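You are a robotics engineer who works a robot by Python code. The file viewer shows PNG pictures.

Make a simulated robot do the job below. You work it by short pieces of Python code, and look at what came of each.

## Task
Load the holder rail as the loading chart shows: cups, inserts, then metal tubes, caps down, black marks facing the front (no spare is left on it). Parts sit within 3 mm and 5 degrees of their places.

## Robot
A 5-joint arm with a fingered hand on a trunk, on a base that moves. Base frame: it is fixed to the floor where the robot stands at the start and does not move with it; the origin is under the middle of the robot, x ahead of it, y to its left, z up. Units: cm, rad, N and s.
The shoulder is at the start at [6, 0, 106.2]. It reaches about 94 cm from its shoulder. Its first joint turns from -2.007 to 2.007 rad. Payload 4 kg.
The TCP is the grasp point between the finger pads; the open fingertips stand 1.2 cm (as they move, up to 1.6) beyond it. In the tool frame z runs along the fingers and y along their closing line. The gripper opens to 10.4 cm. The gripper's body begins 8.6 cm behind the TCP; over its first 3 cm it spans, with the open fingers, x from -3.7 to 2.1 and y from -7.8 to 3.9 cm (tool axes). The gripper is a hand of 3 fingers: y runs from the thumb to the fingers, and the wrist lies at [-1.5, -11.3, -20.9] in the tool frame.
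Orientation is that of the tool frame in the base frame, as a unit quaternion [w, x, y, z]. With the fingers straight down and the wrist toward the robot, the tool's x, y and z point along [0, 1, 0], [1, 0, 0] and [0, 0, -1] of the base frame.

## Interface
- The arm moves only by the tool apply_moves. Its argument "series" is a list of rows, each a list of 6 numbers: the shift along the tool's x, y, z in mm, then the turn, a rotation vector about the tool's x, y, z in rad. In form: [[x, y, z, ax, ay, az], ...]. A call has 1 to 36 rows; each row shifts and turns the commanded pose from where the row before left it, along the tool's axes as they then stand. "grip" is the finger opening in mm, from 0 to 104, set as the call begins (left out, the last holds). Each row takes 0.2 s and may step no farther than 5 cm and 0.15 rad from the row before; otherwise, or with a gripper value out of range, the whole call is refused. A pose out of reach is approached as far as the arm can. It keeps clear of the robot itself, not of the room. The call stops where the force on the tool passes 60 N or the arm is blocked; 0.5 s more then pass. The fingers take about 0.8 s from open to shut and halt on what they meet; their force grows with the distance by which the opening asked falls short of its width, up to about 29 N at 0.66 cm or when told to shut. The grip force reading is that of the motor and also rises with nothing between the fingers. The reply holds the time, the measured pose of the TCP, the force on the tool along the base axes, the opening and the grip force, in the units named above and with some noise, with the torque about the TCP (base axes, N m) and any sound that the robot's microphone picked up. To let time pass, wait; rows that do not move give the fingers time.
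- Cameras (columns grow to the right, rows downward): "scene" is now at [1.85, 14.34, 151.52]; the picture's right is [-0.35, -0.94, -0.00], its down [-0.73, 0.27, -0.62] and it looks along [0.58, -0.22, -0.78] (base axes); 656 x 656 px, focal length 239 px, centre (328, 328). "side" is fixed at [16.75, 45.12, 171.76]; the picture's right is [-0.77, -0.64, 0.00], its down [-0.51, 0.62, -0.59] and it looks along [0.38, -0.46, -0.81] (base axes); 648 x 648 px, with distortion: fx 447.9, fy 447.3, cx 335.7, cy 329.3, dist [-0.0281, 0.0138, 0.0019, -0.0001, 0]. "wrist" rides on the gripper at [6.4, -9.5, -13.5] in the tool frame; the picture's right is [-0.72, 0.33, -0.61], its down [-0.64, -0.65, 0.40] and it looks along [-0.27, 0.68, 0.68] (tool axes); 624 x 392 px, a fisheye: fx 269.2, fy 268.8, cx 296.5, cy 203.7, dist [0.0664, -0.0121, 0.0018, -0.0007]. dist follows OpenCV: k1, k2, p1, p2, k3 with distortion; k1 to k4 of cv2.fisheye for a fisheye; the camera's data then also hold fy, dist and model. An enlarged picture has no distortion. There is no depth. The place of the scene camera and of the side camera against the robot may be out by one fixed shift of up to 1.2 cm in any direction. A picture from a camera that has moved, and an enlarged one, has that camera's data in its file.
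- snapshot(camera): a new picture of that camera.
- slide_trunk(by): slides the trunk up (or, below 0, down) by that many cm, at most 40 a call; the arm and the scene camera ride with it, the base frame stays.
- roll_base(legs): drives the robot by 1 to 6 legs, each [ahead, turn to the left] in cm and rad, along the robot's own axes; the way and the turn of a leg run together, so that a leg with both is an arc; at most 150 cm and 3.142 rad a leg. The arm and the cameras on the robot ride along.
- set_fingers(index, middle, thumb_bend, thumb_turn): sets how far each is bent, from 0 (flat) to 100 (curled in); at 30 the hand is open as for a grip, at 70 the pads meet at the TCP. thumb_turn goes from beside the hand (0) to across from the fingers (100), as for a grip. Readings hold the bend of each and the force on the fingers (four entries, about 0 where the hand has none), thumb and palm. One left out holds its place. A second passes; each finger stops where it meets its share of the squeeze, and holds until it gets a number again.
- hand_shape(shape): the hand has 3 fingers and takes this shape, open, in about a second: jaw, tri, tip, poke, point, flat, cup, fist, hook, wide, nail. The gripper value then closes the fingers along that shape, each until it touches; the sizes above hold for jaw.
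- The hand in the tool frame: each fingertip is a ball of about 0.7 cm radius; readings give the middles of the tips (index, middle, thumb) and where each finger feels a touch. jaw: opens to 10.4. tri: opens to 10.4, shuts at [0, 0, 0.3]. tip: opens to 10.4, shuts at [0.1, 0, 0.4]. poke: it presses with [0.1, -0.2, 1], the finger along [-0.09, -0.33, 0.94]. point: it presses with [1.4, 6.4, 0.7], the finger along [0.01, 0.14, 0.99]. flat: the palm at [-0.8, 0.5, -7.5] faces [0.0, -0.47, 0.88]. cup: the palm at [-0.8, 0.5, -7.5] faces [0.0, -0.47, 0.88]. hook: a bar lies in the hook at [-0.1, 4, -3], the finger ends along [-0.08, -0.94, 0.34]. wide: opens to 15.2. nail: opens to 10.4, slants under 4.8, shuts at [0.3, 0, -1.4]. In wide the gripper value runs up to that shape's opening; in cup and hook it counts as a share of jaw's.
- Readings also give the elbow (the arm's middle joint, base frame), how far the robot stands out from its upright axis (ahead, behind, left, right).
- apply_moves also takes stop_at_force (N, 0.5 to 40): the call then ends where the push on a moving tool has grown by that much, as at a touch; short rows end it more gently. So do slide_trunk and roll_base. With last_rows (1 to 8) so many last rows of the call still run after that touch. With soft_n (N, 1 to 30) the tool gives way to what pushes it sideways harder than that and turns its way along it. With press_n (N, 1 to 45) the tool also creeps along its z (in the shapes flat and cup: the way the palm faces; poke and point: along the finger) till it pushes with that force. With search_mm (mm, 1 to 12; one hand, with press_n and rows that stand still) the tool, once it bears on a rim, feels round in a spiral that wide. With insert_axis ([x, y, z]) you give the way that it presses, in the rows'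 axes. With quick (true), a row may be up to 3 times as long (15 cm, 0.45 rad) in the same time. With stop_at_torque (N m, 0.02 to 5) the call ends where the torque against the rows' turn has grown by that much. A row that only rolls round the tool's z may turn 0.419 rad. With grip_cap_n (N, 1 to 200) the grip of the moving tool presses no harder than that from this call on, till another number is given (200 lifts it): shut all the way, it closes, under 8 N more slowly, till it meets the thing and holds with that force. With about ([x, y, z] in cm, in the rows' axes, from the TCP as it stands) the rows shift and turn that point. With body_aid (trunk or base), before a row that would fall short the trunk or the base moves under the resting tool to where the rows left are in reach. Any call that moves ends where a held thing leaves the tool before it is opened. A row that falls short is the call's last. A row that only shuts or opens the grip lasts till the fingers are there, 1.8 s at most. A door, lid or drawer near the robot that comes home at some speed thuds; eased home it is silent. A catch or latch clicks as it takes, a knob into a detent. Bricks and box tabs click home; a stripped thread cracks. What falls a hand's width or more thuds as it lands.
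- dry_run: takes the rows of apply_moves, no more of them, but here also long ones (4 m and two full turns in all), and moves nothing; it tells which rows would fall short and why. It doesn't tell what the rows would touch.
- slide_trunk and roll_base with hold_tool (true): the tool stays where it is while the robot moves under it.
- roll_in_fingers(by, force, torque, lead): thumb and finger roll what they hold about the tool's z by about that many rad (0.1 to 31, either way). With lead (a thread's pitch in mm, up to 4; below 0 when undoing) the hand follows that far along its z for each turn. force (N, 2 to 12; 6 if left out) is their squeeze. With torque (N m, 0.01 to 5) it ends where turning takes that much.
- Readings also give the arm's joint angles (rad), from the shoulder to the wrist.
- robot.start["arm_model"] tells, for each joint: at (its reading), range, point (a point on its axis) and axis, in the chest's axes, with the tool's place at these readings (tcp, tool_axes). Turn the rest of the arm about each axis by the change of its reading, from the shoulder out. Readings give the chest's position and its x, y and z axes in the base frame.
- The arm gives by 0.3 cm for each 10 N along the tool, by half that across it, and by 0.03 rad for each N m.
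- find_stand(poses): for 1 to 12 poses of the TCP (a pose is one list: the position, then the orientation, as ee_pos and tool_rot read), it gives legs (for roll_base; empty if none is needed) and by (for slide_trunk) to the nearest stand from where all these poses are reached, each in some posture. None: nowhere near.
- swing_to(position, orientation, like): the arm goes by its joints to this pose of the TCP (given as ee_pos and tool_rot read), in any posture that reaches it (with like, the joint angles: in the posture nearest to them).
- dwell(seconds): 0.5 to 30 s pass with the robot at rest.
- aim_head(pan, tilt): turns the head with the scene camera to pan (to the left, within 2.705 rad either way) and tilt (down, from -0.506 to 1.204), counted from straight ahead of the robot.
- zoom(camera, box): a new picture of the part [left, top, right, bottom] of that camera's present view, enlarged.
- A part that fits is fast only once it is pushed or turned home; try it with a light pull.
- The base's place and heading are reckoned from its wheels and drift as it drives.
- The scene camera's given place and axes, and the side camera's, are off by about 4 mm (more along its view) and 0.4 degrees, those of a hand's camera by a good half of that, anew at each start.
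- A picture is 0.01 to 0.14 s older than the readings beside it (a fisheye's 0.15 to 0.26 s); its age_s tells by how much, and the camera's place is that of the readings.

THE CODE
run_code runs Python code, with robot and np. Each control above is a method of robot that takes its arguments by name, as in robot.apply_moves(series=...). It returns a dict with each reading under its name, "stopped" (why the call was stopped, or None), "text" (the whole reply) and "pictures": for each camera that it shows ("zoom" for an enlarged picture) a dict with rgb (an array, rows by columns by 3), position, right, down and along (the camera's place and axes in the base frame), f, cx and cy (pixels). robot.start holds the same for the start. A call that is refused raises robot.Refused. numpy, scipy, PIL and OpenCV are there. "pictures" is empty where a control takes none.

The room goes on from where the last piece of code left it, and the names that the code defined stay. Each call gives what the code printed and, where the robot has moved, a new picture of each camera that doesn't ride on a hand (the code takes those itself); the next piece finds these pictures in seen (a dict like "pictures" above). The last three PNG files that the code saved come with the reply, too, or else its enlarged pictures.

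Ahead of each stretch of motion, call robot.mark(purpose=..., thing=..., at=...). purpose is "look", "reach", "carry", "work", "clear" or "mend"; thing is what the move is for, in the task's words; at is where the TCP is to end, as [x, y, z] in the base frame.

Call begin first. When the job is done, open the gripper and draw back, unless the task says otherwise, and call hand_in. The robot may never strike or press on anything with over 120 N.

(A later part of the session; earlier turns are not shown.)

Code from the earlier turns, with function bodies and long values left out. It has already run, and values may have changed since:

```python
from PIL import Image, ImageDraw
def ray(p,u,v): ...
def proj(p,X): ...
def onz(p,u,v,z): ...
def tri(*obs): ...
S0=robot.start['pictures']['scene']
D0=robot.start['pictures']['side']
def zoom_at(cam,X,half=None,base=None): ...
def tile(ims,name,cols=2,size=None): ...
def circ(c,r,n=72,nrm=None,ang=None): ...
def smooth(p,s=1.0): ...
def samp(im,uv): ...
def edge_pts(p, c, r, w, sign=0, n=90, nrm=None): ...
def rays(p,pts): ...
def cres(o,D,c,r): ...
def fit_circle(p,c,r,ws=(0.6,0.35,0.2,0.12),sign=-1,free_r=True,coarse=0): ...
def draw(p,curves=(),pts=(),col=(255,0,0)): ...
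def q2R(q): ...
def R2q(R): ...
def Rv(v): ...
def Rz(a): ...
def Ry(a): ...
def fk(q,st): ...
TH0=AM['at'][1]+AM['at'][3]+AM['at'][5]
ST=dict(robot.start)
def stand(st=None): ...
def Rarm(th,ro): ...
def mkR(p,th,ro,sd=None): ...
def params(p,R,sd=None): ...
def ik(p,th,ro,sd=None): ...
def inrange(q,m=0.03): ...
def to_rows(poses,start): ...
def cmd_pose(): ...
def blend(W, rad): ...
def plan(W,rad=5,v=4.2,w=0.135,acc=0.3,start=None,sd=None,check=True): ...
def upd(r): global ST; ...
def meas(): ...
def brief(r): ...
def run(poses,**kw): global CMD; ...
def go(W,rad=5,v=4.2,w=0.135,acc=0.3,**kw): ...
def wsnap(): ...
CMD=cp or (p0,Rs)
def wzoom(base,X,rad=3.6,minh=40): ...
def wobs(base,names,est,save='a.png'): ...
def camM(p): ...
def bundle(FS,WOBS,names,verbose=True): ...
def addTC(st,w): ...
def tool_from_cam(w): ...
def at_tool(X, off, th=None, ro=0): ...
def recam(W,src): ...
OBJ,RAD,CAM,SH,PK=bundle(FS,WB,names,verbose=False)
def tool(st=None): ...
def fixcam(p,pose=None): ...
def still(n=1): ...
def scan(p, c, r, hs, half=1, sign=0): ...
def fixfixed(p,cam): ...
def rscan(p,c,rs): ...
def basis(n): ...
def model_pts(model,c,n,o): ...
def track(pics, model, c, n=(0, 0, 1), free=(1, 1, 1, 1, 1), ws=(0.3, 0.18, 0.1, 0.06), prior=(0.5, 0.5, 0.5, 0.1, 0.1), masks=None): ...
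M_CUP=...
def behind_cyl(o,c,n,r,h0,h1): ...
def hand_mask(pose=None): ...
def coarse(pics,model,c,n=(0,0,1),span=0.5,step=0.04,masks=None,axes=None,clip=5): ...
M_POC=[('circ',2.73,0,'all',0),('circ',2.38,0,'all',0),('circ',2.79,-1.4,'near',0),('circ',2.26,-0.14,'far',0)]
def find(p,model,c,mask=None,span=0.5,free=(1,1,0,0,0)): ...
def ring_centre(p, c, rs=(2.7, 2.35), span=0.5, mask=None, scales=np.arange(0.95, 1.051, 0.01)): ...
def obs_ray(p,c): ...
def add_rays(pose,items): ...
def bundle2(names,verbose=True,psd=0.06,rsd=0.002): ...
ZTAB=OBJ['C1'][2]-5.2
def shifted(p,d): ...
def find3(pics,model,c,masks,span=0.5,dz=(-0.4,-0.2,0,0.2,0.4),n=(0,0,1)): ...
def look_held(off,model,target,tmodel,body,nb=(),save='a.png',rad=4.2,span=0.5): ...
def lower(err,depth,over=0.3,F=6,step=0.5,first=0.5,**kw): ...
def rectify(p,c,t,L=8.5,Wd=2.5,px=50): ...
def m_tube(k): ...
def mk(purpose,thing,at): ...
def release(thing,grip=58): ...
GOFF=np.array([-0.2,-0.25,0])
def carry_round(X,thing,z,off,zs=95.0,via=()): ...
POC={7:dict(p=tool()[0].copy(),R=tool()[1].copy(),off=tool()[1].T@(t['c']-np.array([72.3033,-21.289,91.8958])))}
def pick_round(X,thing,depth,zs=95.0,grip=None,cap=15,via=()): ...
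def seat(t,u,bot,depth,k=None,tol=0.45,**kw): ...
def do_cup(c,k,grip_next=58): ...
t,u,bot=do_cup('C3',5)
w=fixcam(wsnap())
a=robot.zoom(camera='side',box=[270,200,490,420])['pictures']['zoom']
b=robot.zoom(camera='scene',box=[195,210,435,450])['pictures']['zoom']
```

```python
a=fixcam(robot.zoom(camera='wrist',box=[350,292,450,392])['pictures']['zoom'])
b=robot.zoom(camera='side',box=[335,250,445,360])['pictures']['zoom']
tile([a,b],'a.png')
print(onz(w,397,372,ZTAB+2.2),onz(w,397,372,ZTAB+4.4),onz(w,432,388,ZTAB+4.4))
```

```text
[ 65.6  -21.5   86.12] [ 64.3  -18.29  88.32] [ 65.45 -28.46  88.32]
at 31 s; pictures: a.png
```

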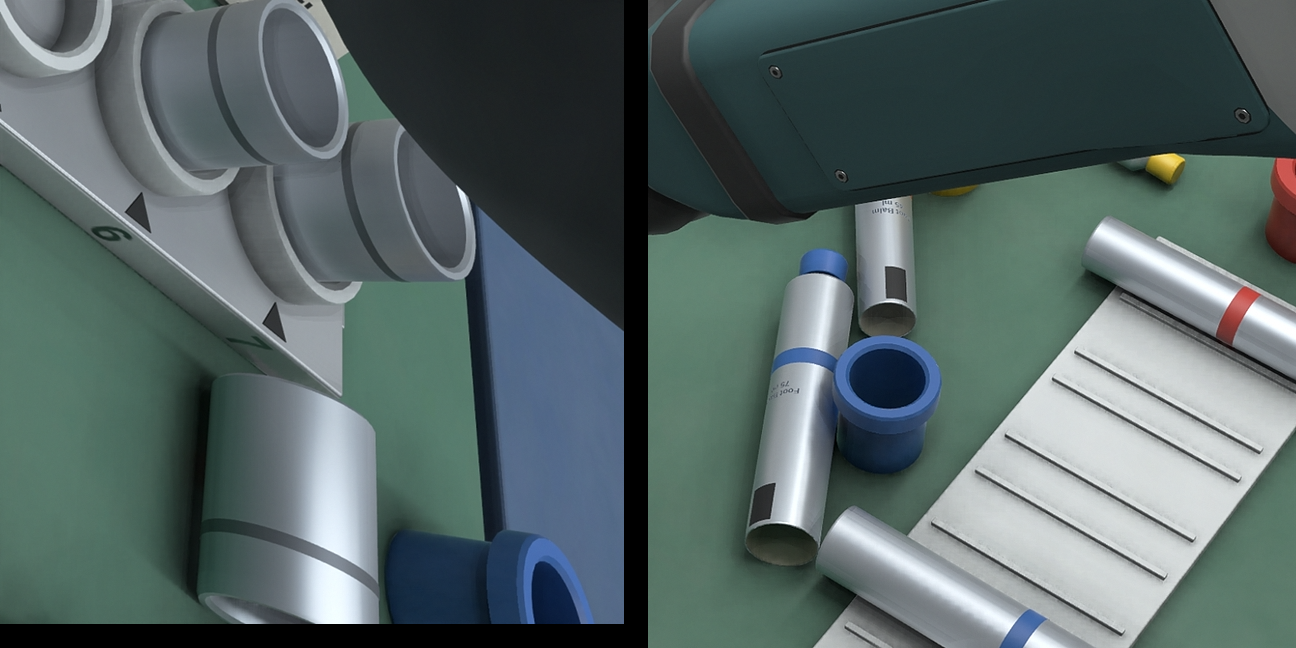

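```python
GOFF=np.array([-0.05,-0.2,0])
def over_round(X,thing,depth,model,zs=95.0,grip=None,via=(),h=2.0,purpose='reach'):
    g=at_tool([X[0],X[1],X[2]+h],GOFF);mk(purpose,thing,g-[0,0,h+depth])
    kw={} if grip is None else dict(grip=grip);up=int(CMD[0][2]<zs-0.5)
    r=go([[*CMD[0][:2],zs]]*up+list(via)+[[*g[:2],zs],g],rad=[(2.2,5)]*up+[6]*len(via)+[(6,3.0)],**kw)
    if r['stopped']: raise Exception('stopped')
    return see_round(X,model)
def see_round(X,model,span=0.5):
    w=fixcam(wsnap());p=fixcam(wzoom(w,np.array(X)-[0,0,2],4.0));u=find3([p],model,X,[hand_mask()],span=span)
    print('seen',u['c'],'thought',np.array(X),u['good'],u['tot']);Image.fromarray(u['ims'][0]).save('a.png');u['w']=w;return u
u=over_round(OBJ['C2'],'cup',1.2,M_CUP,grip=60)
a=fixfixed(robot.zoom(camera='side',box=[330,215,440,325])['pictures']['zoom'],'side')
b=fixfixed(robot.zoom(camera='scene',box=[320,255,410,345])['pictures']['zoom'],'scene')
tile([a,b],'b.png');FALL=[a,b]
```

```text
t 34.0 stop None p [42.02, 27.11, 91.16] F [0.0, 0.0, 0.0] T [0.03, 0.0, 0.0] w 5.88 gf 0.1
seen [41.7  27.43 89.21] thought [41.68 27.03 89.12] 191 239
at 34 s; pictures: scene, side, a.png, b.png
```

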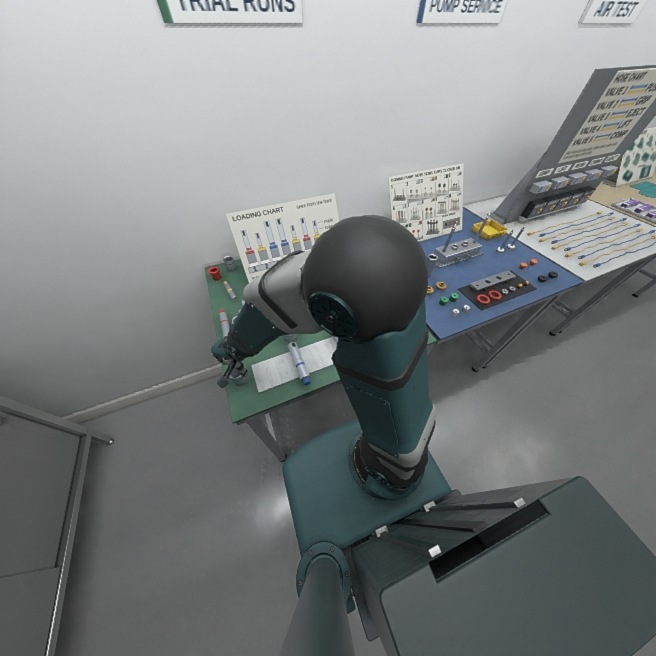

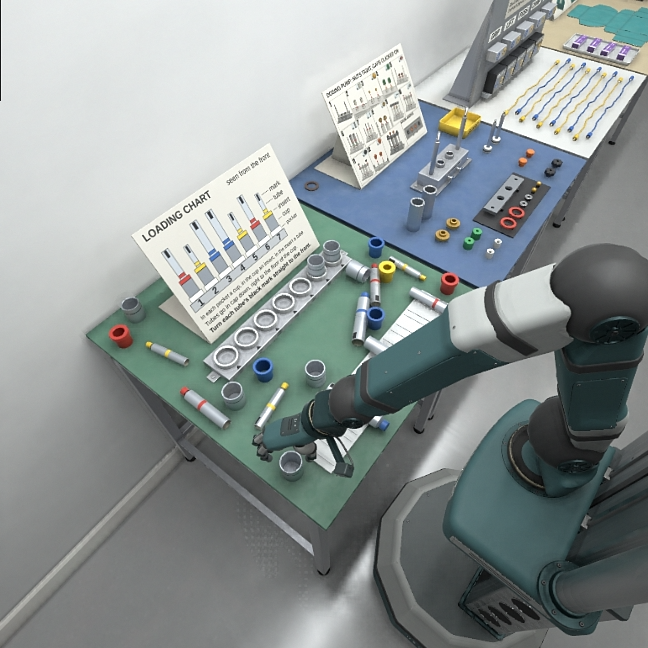

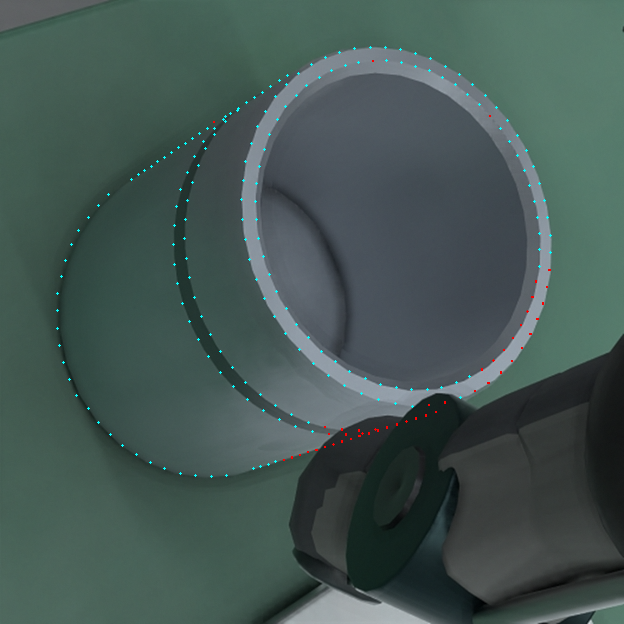

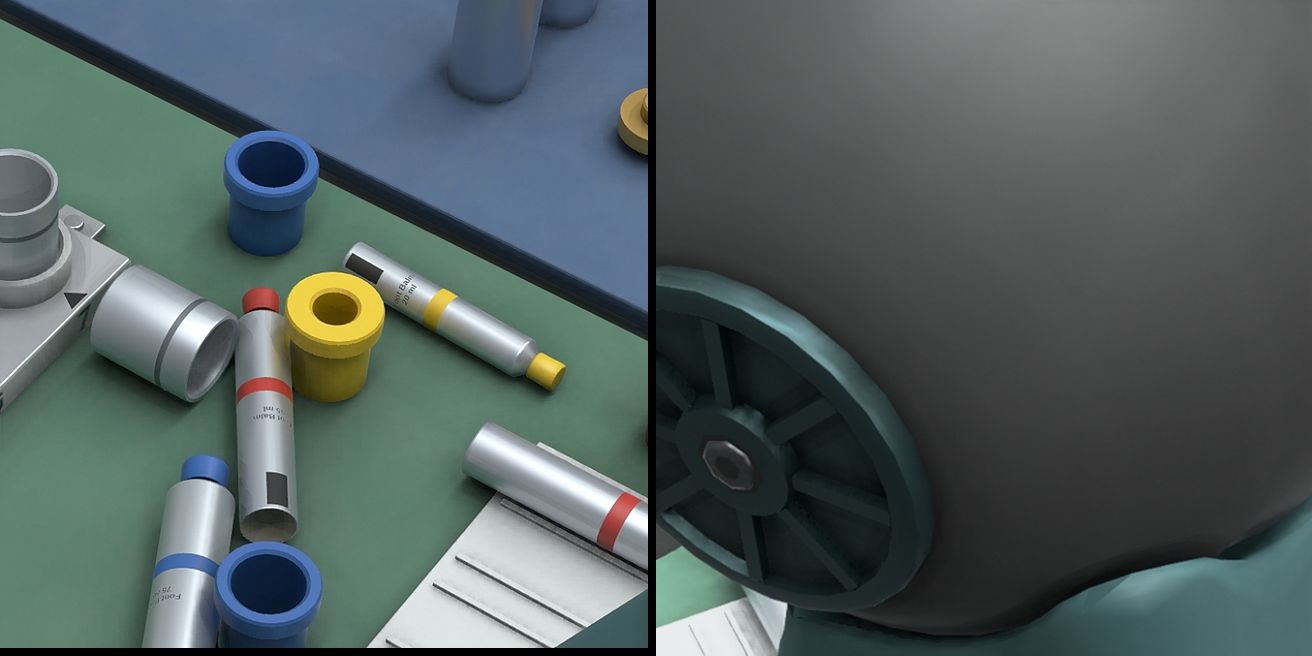

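```python
def grip_info(r): print(r['fingertips'],r['finger forces'],r.get('touch'))
def close_on(X,depth,cap=15):
    # the last bit of the way, from where the hand really is
    g=at_tool([X[0],X[1],X[2]-depth],GOFF);d=g-tool()[0];p=CMD[0];a=p+[d[0],d[1],0.3*d[2]];b=p+d
    P=[p+[0.7*d[0],0.7*d[1],0.15*d[2]],p+[d[0],d[1],0.5*d[2]],p+[d[0],d[1],0.85*d[2]],b]
    r=run([(x,mkR(x,TH0,0)) for x in P])
    if r['stopped'] or np.linalg.norm(r['contact_force'])>4: raise Exception('touched')
    r=run(still(1),grip=0,grip_cap_n=cap);grip_info(r);return r
def held_now(model,off):
    w=fixcam(wsnap());P,R=tool();c=P+R@np.array(off,float);p=fixcam(wzoom(w,c+R[:,2]*2,4.0));hm=hand_mask()
    c=coarse(p,model,c,-R[:,2],span=0.6,masks=[hm]);t=track(p,model,c,-R[:,2],masks=[hm],ws=(0.2,0.12,0.08,0.05))
    t['off']=R.T@(t['c']-P);print('held',t['off'],'axis in tool',R.T@t['n'],t['good'],t['tot']);Image.fromarray(t['ims'][0]).save('a.png');return t
r=close_on(u['c'],1.2)
t=held_now(M_CUP,[0,-0.1,-1.2])
```

```text
t 35.2 stop None p [41.77, 27.64, 87.95] F [0.4, -0.7, -0.5] T [0.02, 0.0, -0.01] w 5.88 gf 0.0
t 36.9 stop None p [41.77, 27.65, 87.98] F [-0.2, -0.6, 0.1] T [0.02, -0.02, 0.04] w 3.75 gf 12.2
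[[0.62, 2.45, 0.42], [-1.08, 2.36, 0.31], [-0.02, -2.75, 0.33]] [6.8, 3.6, 0.0, 0.1, 10.3, 0.1] [[0.55, 2.09, 0.4], [-0.87, 2.0, 0.31], [0.09, -2.23, 0.26]]
held [-0.16  0.19 -1.24] axis in tool [ 0.01  0.01 -1.  ] 140 239
at 37 s; pictures: scene, side, a.png
```

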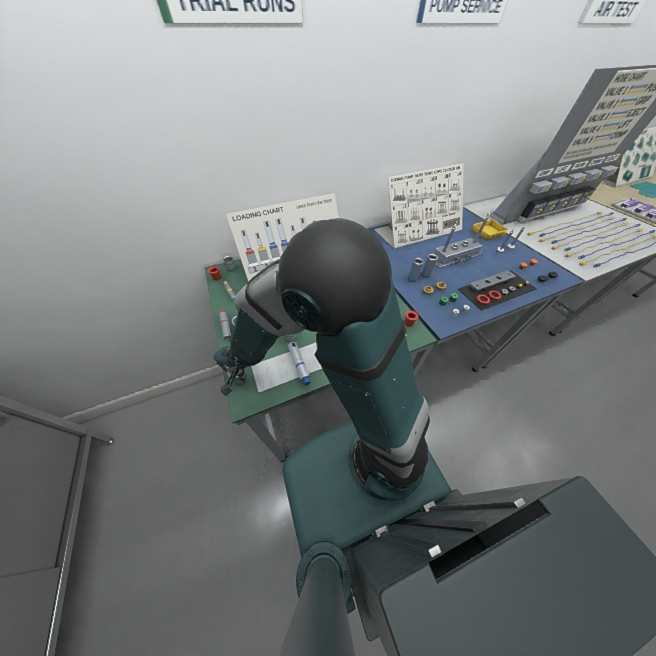

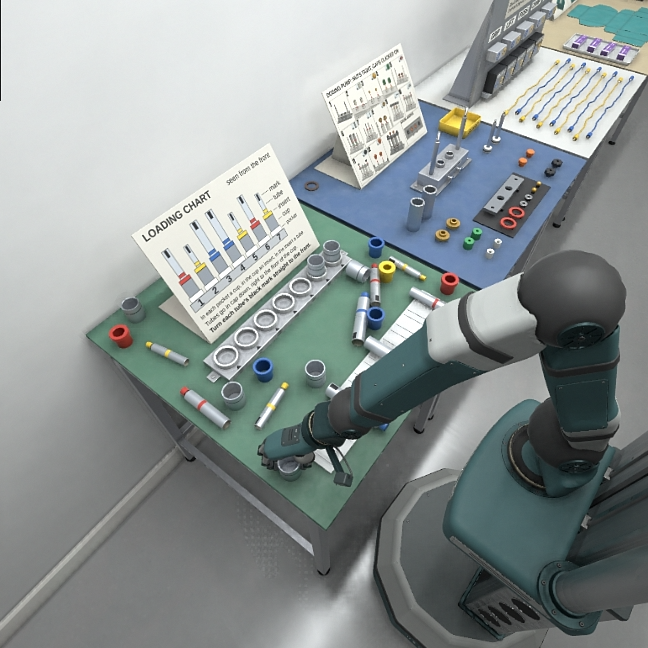

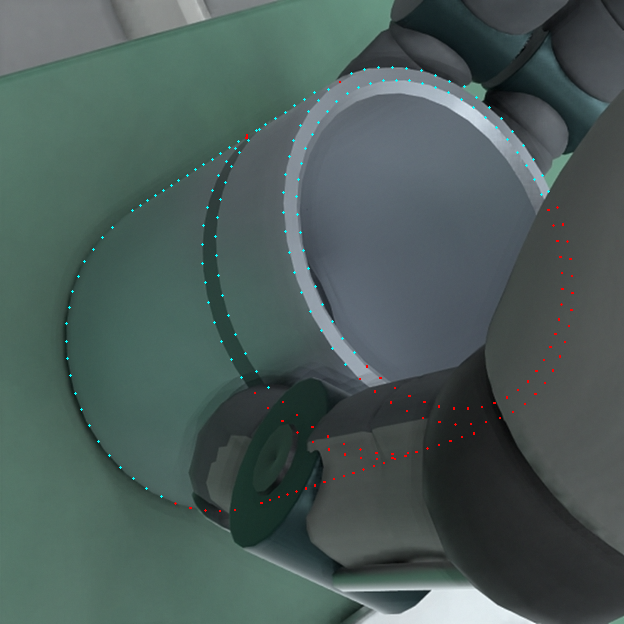

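```python
r=upd(robot.dwell(seconds=0.5));brief(r);grip_info(r)
t=held_now(M_CUP,t['off'])
```

```text
t 37.4 stop None p [41.77, 27.65, 87.98] F [0.8, -0.6, 0.2] T [0.01, 0.01, -0.05] w 3.63 gf 13.1
[[0.62, 2.45, 0.42], [-1.07, 2.38, 0.42], [-0.02, -2.75, 0.33]] [7.5, 3.7, 0.1, 0.0, 11.3, 0.1] [[0.53, 1.99, 0.43], [-0.91, 1.9, 0.4], [0.13, -2.16, 0.3]]
held [-0.15  0.16 -1.24] axis in tool [ 0.02  0.   -1.  ] 140 239
at 37 s; pictures: scene, side, a.png
```

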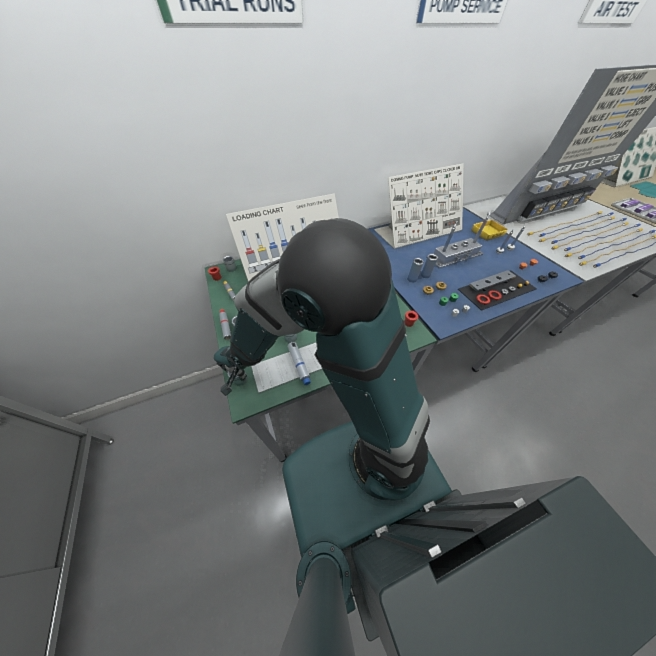

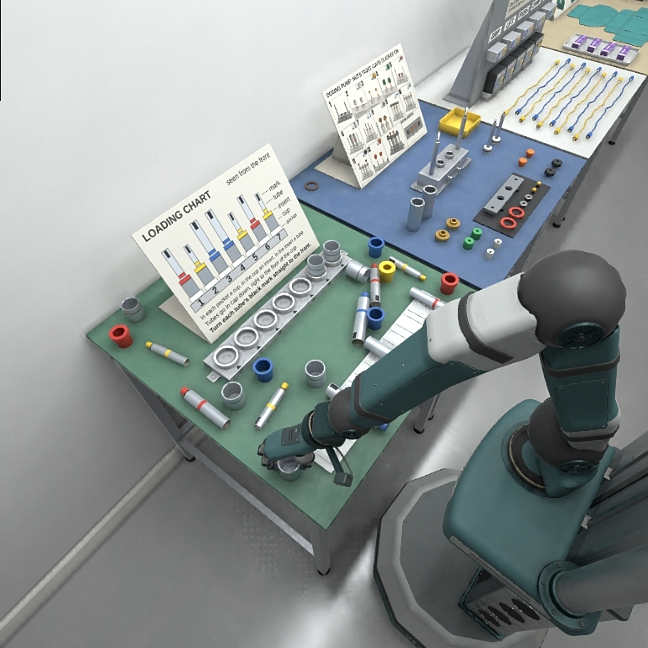

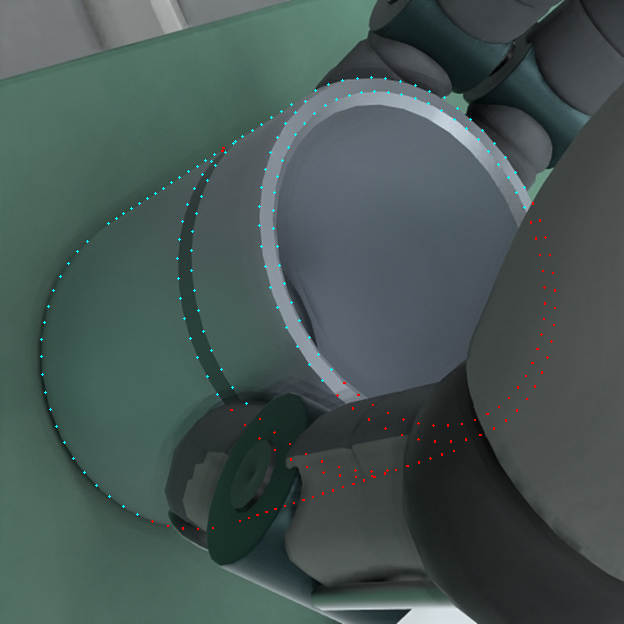

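```python
mk('carry','cup to pocket 5',OBJ['P5']+[0,0,2.7])
r=go([CMD[0]+[0,0,1.5]],v=0.8,acc=0.6);grip_info(r)
t=held_now(M_CUP,t['off'])
```

```text
t 38.3 stop None p [41.81, 27.72, 89.49] F [-0.9, 0.1, -0.5] T [-0.02, -0.01, -0.02] w 3.55 gf 14.6
[[0.62, 2.45, 0.42], [-1.07, 2.38, 0.42], [-0.02, -2.75, 0.33]] [9.5, 4.8, 0.0, 0.0, 14.4, 0.1] [[0.64, 1.95, 0.46], [-0.92, 1.93, 0.46], [-0.01, -2.07, 0.37]]
held [-0.17  0.13 -1.23] axis in tool [ 0.  0. -1.] 137 239
at 38 s; pictures: scene, side, a.png
```

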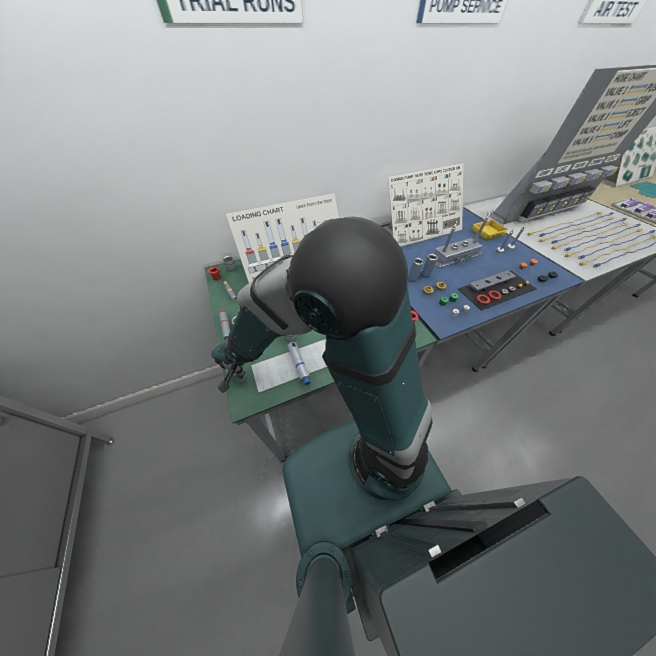

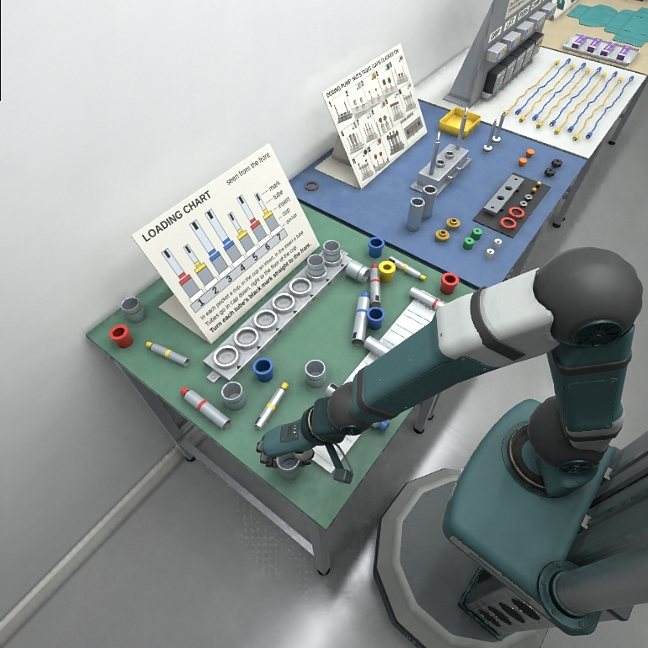

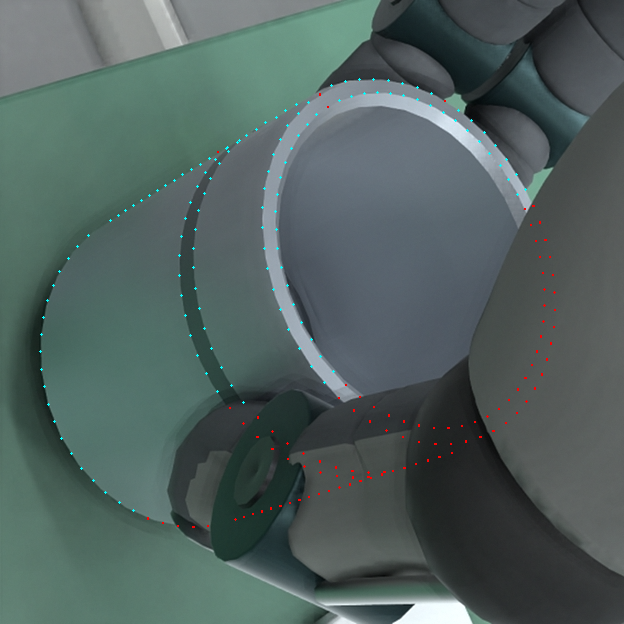

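```python
def carry_round(X,thing,z,off,zs=95.0,via=(),v=3.6):
    g=at_tool([X[0],X[1],z],[off[0],off[1],0]);mk('carry',thing,g-[0,0,2])
    r=go([[*CMD[0][:2],zs]]+list(via)+[[*g[:2],zs],g],rad=[(2.2,4)]+[6]*len(via)+[(5,2.2)],v=v,acc=0.2)
    if r['stopped']: raise Exception('stopped')
    return r
carry_round(OBJ['P5'],'cup to pocket 5',92.0,t['off'])
t,u,bot=look_held(t['off'],M_CUP,OBJ['P5'],M_POC,(2.25,-5.2,0),nb=[OBJ['P4']])
```

```text
t 42.6 stop None p [71.45, -7.93, 91.92] F [-0.3, 0.0, -0.5] T [0.0, -0.01, 0.0] w 3.49 gf 14.7
held [ 0.14  0.16 -1.19] axis [0.02 0.04 1.  ] 140 239 | bottom [71.53 -8.13 87.89] target [71.46 -8.12 87.15] 253 340 err [-0.07  0.01 -0.75]
at 43 s; pictures: scene, side, a.png
```

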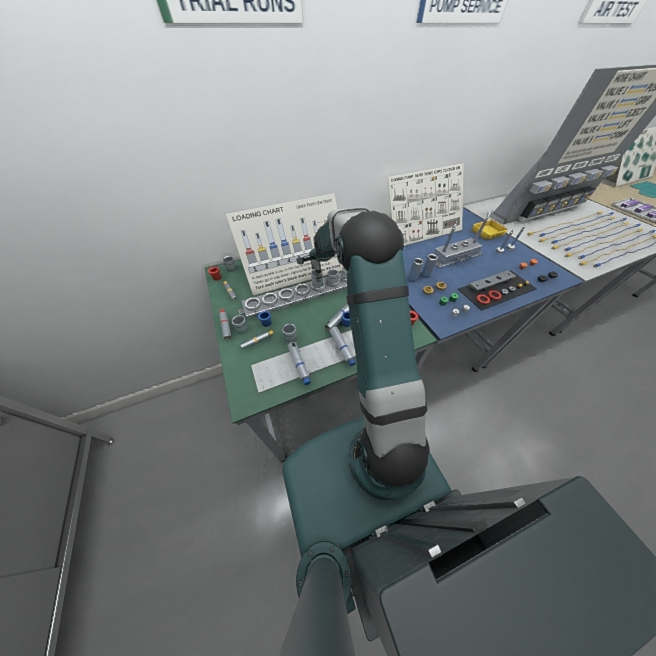

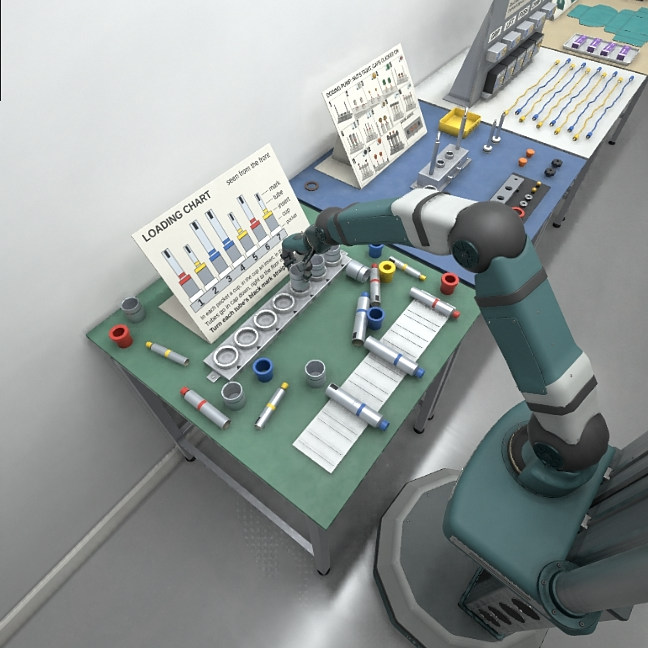

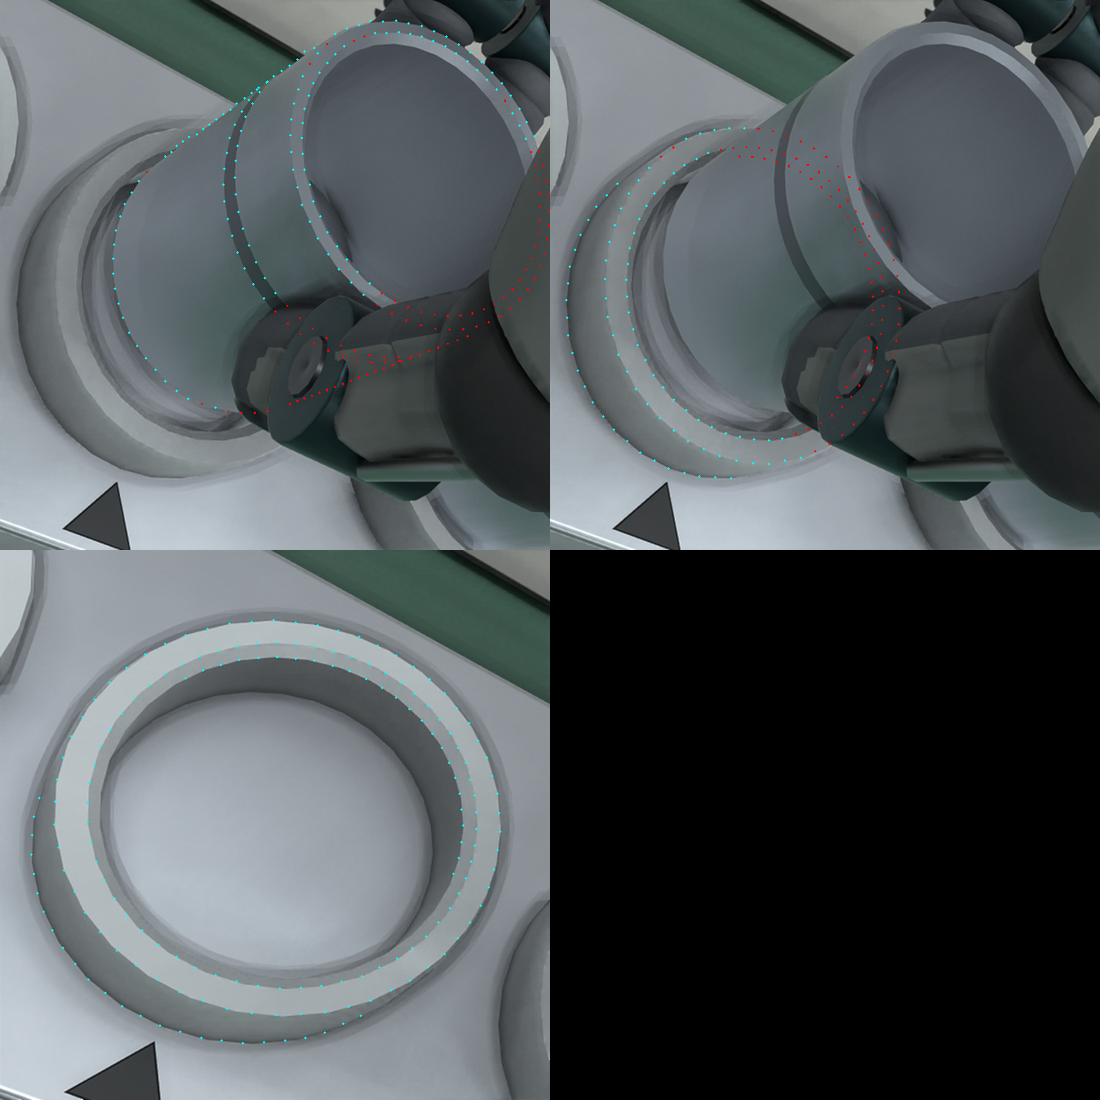

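```python
r=seat(t,u,bot,1.4,5);grip_info(r);release('cup in pocket 5',58)
u=over_round(OBJ['C4'],'cup',1.2,M_CUP)
```

```text
t 44.4 stop stopped in row 5: the force on the tool changed by as much as was asked; the commanded pose now lies on the row's line, as far along as the tool got p [71.36, -7.95, 89.95] F [-0.7, -2.0, 1.6] T [0.02, -0.01, 0.02] w 3.54 gf 15.1
went down 2.01 of 2.15
[[0.62, 2.45, 0.42], [-1.11, 2.33, 0.39], [0.01, -2.73, 0.34]] [10.4, 4.5, 0.1, 0.1, 14.4, 0.0] [[0.54, 2.13, 0.42], [-0.88, 1.76, 0.38], [-0.03, -2.24, 0.31]]
t 45.5 stop None p [71.39, -8.06, 89.7] F [-1.2, -0.3, 0.7] T [0.05, -0.01, 0.01] w 5.69 gf 0.1
t 48.1 stop None p [51.83, 8.77, 91.05] F [-0.1, 0.1, -0.3] T [0.0, 0.0, 0.03] w 5.75 gf 0.1
seen [51.67  8.82 88.96] thought [51.7   8.63 89.12] 163 239
at 48 s; pictures: scene, side, a.png
```

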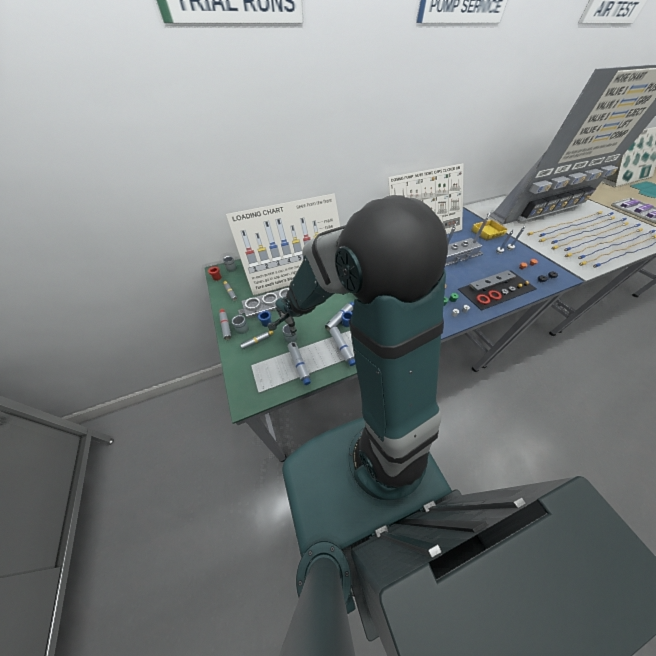

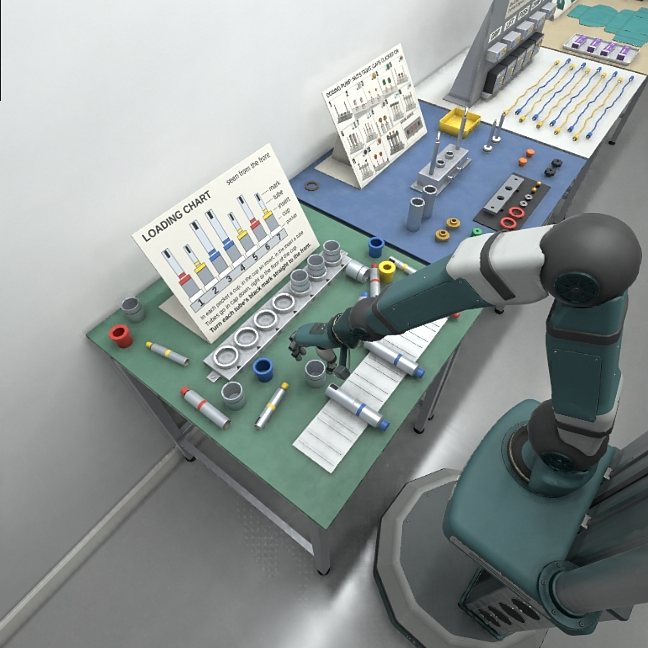

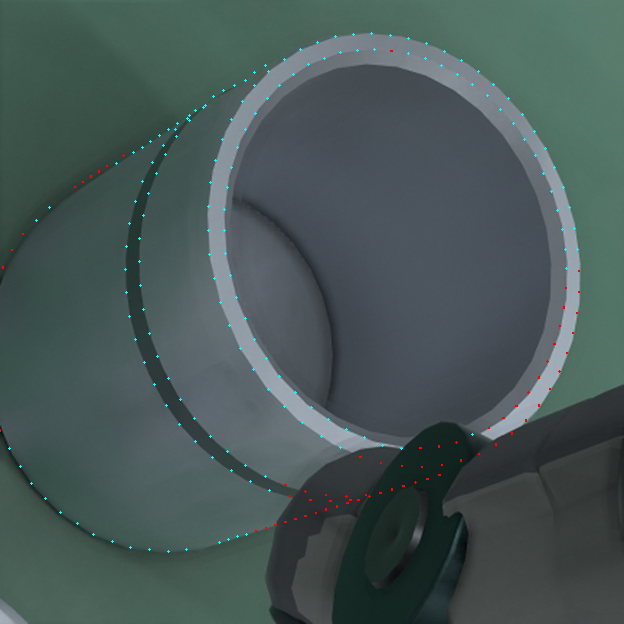

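```python
GOFF=np.array([-0.2,-0.1,0])
def close_on(X,depth,cap=15):
    g=at_tool([X[0],X[1],X[2]-depth],GOFF);d=g-tool()[0];p=CMD[0];b=p+d
    P=[p+[0.7*d[0],0.7*d[1],0.15*d[2]],p+[d[0],d[1],0.5*d[2]],p+[d[0],d[1],0.85*d[2]],b]
    r=run([(x,mkR(x,TH0,0)) for x in P])
    if r['stopped'] or np.linalg.norm(r['contact_force'])>4: raise Exception('touched')
    r=run(still(1),grip=0,grip_cap_n=cap);grip_info(r)
    if r['finger forces'][4]<0.7*cap: r=upd(robot.dwell(seconds=0.6));brief(r);grip_info(r)
    return r
r=close_on(u['c'],1.1)
t=held_now(M_CUP,[-0.2,0,-1.2])
```

```text
t 49.4 stop None p [51.87, 9.09, 87.87] F [-0.6, 0.4, -0.1] T [-0.03, -0.02, -0.01] w 5.75 gf 0.0
t 51.0 stop None p [51.86, 9.09, 87.88] F [-0.6, 0.1, -0.6] T [-0.04, 0.0, 0.02] w 3.69 gf 15.1
[[0.63, 2.43, 0.47], [-1.1, 2.47, 0.41], [-0.06, -2.7, 0.32]] [8.1, 4.5, 0.1, 0.1, 12.7, 0.1] [[0.46, 2.04, 0.32], [-1.06, 2.01, 0.38], [-0.1, -2.04, 0.34]]
held [-0.31  0.18 -1.35] axis in tool [ 0.01  0.02 -1.  ] 131 239
at 51 s; pictures: scene, side, a.png
```

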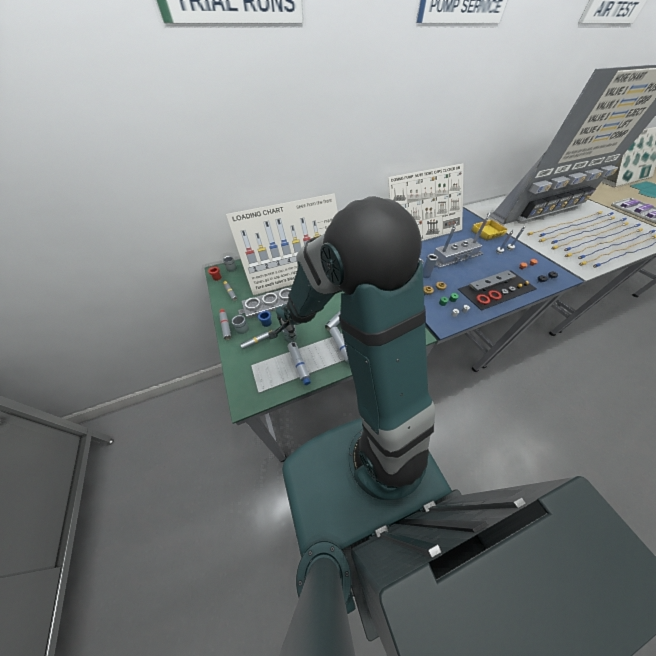

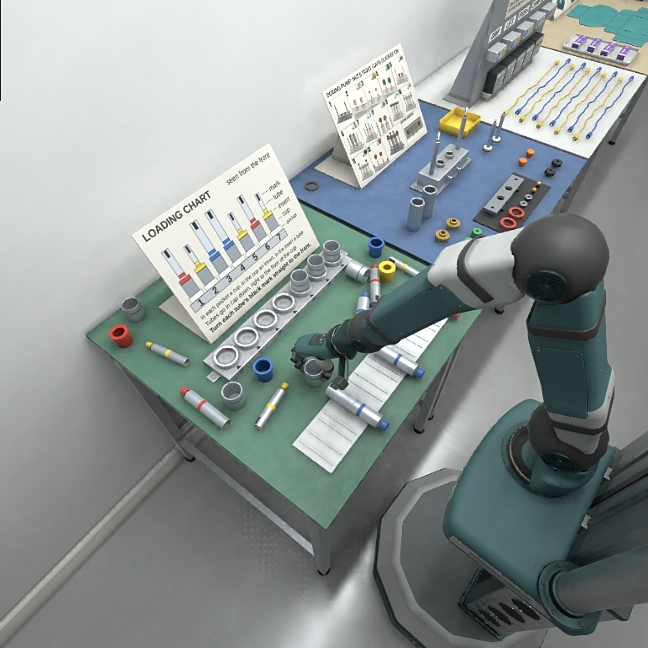

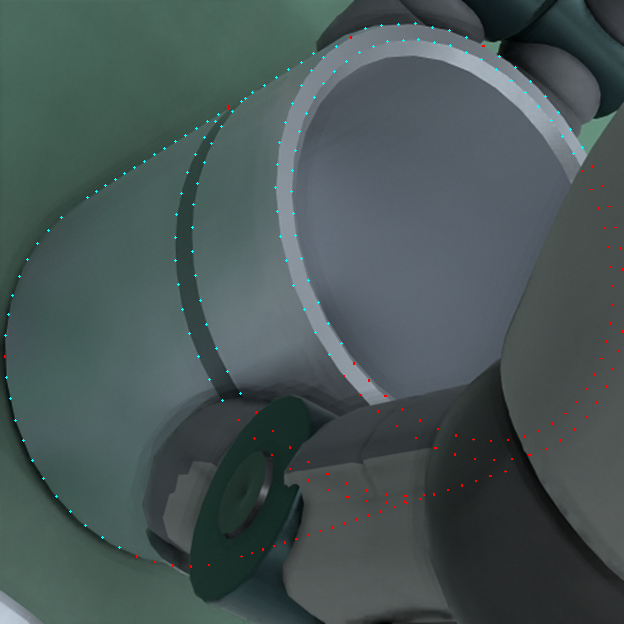

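```python
carry_round(OBJ['P4'],'cup to pocket 4',91.9,t['off'],zs=94)
t,u,bot=look_held(t['off'],M_CUP,OBJ['P4'],M_POC,(2.25,-5.2,0),nb=[OBJ['P3']]);grip_info(ST)
```

```text
t 54.1 stop None p [70.89, -1.17, 91.89] F [-0.1, 0.9, -0.6] T [-0.01, 0.01, -0.02] w 3.66 gf 14.7
held [-0.32  0.14 -1.34] axis [0.01 0.01 1.  ] 134 239 | bottom [70.97 -1.75 87.9 ] target [71.17 -1.57 87.06] 247 340 err [ 0.2   0.18 -0.84]
[[0.74, 2.42, 0.36], [-1.1, 2.47, 0.41], [-0.06, -2.7, 0.32]] [8.1, 4.6, 0.1, 0.0, 12.7, 0.1] [[0.47, 1.9, 0.34], [-0.99, 2.01, 0.39], [-0.08, -2.16, 0.32]]
at 54 s; pictures: scene, side, a.png
```

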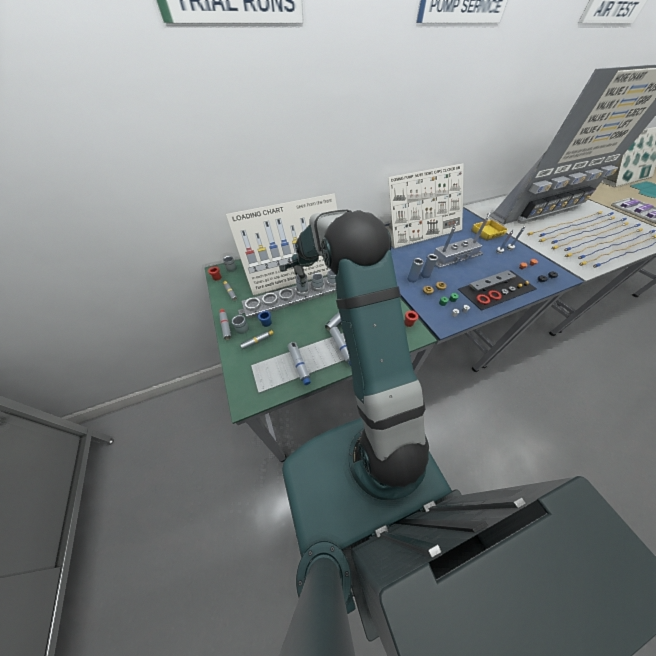

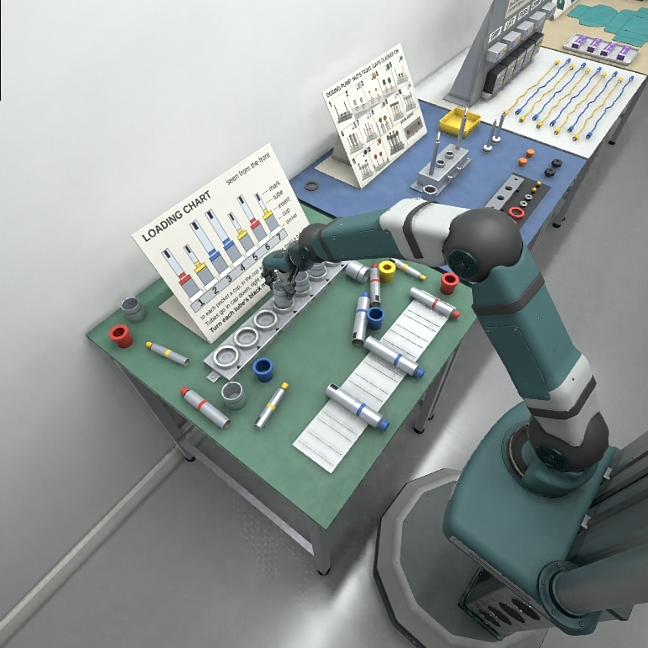

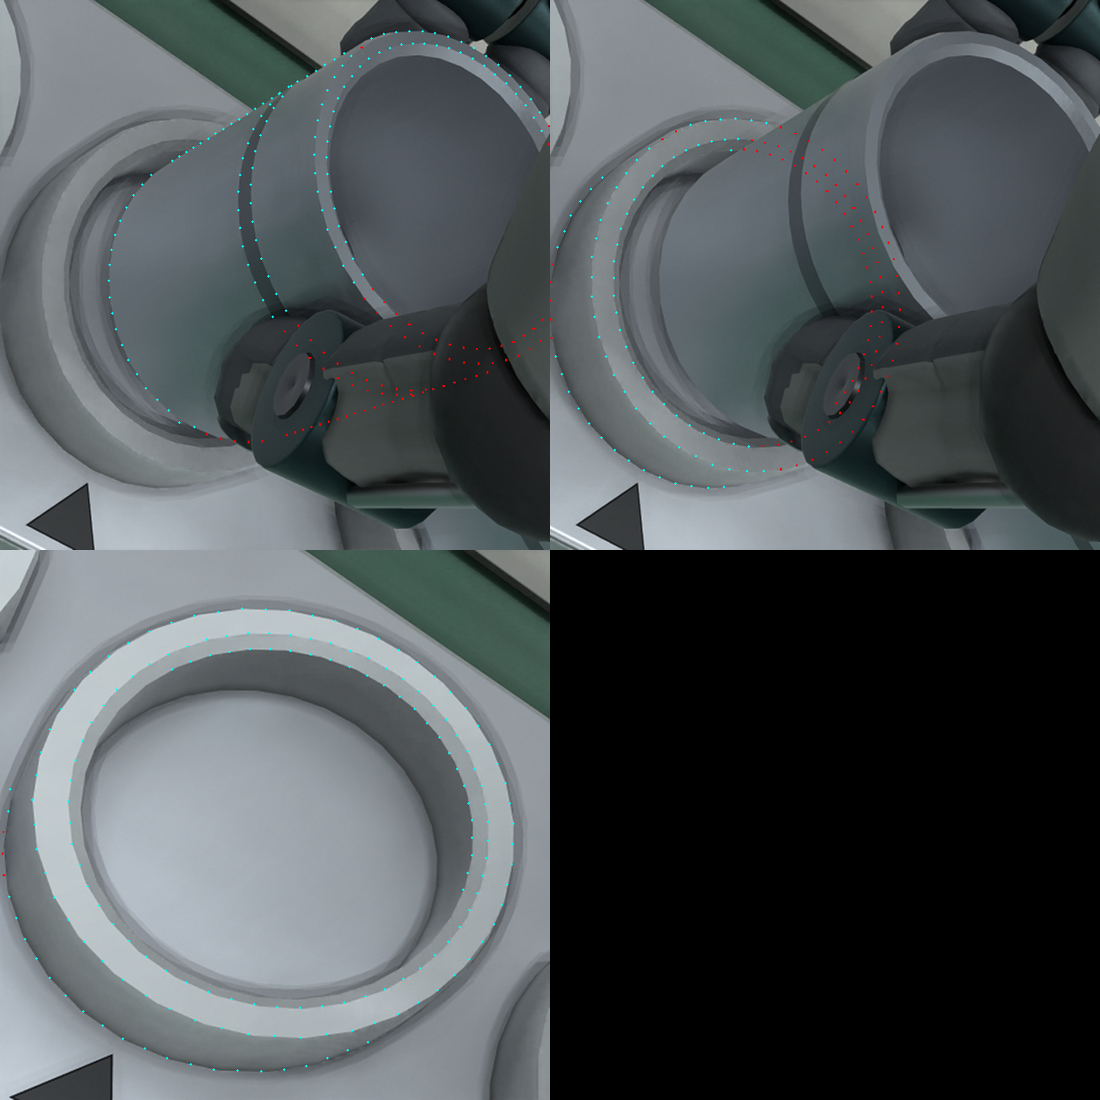

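```python
r=seat(t,u,bot,1.4,4);release('cup in pocket 4',60)
u=over_round(OBJ['C1']+[0,0.25,0],'cup',1.2,M_CUP)
a=fixfixed(zoom_at('side',CMD[0]+[-5,0,10],75,D0),'side');b=fixfixed(zoom_at('scene',CMD[0]+[-5,0,10],55,S0),'scene')
HP=[a,b,u['w'],tool(),np.array(ST['fingertips'])]
tile([a,b],'b.png',2,800)
```

```text
t 56.3 stop stopped in row 6: the force on the tool changed by as much as was asked; the commanded pose now lies on the row's line, as far along as the tool got p [71.19, -1.09, 89.73] F [-0.5, 0.1, 1.0] T [-0.02, -0.02, 0.01] w 3.61 gf 15.0
went down 2.1 of 2.24
t 57.4 stop None p [71.18, -1.1, 89.66] F [-0.3, 0.4, 0.2] T [0.0, -0.05, -0.04] w 5.85 gf 0.1
t 60.0 stop None p [61.45, 24.21, 91.03] F [1.1, 0.2, 0.9] T [0.01, 0.02, -0.01] w 5.87 gf 0.2
seen [61.44 24.04 88.84] thought [61.43 24.05 89.12] 162 239
at 60 s; pictures: scene, side, a.png, b.png
```

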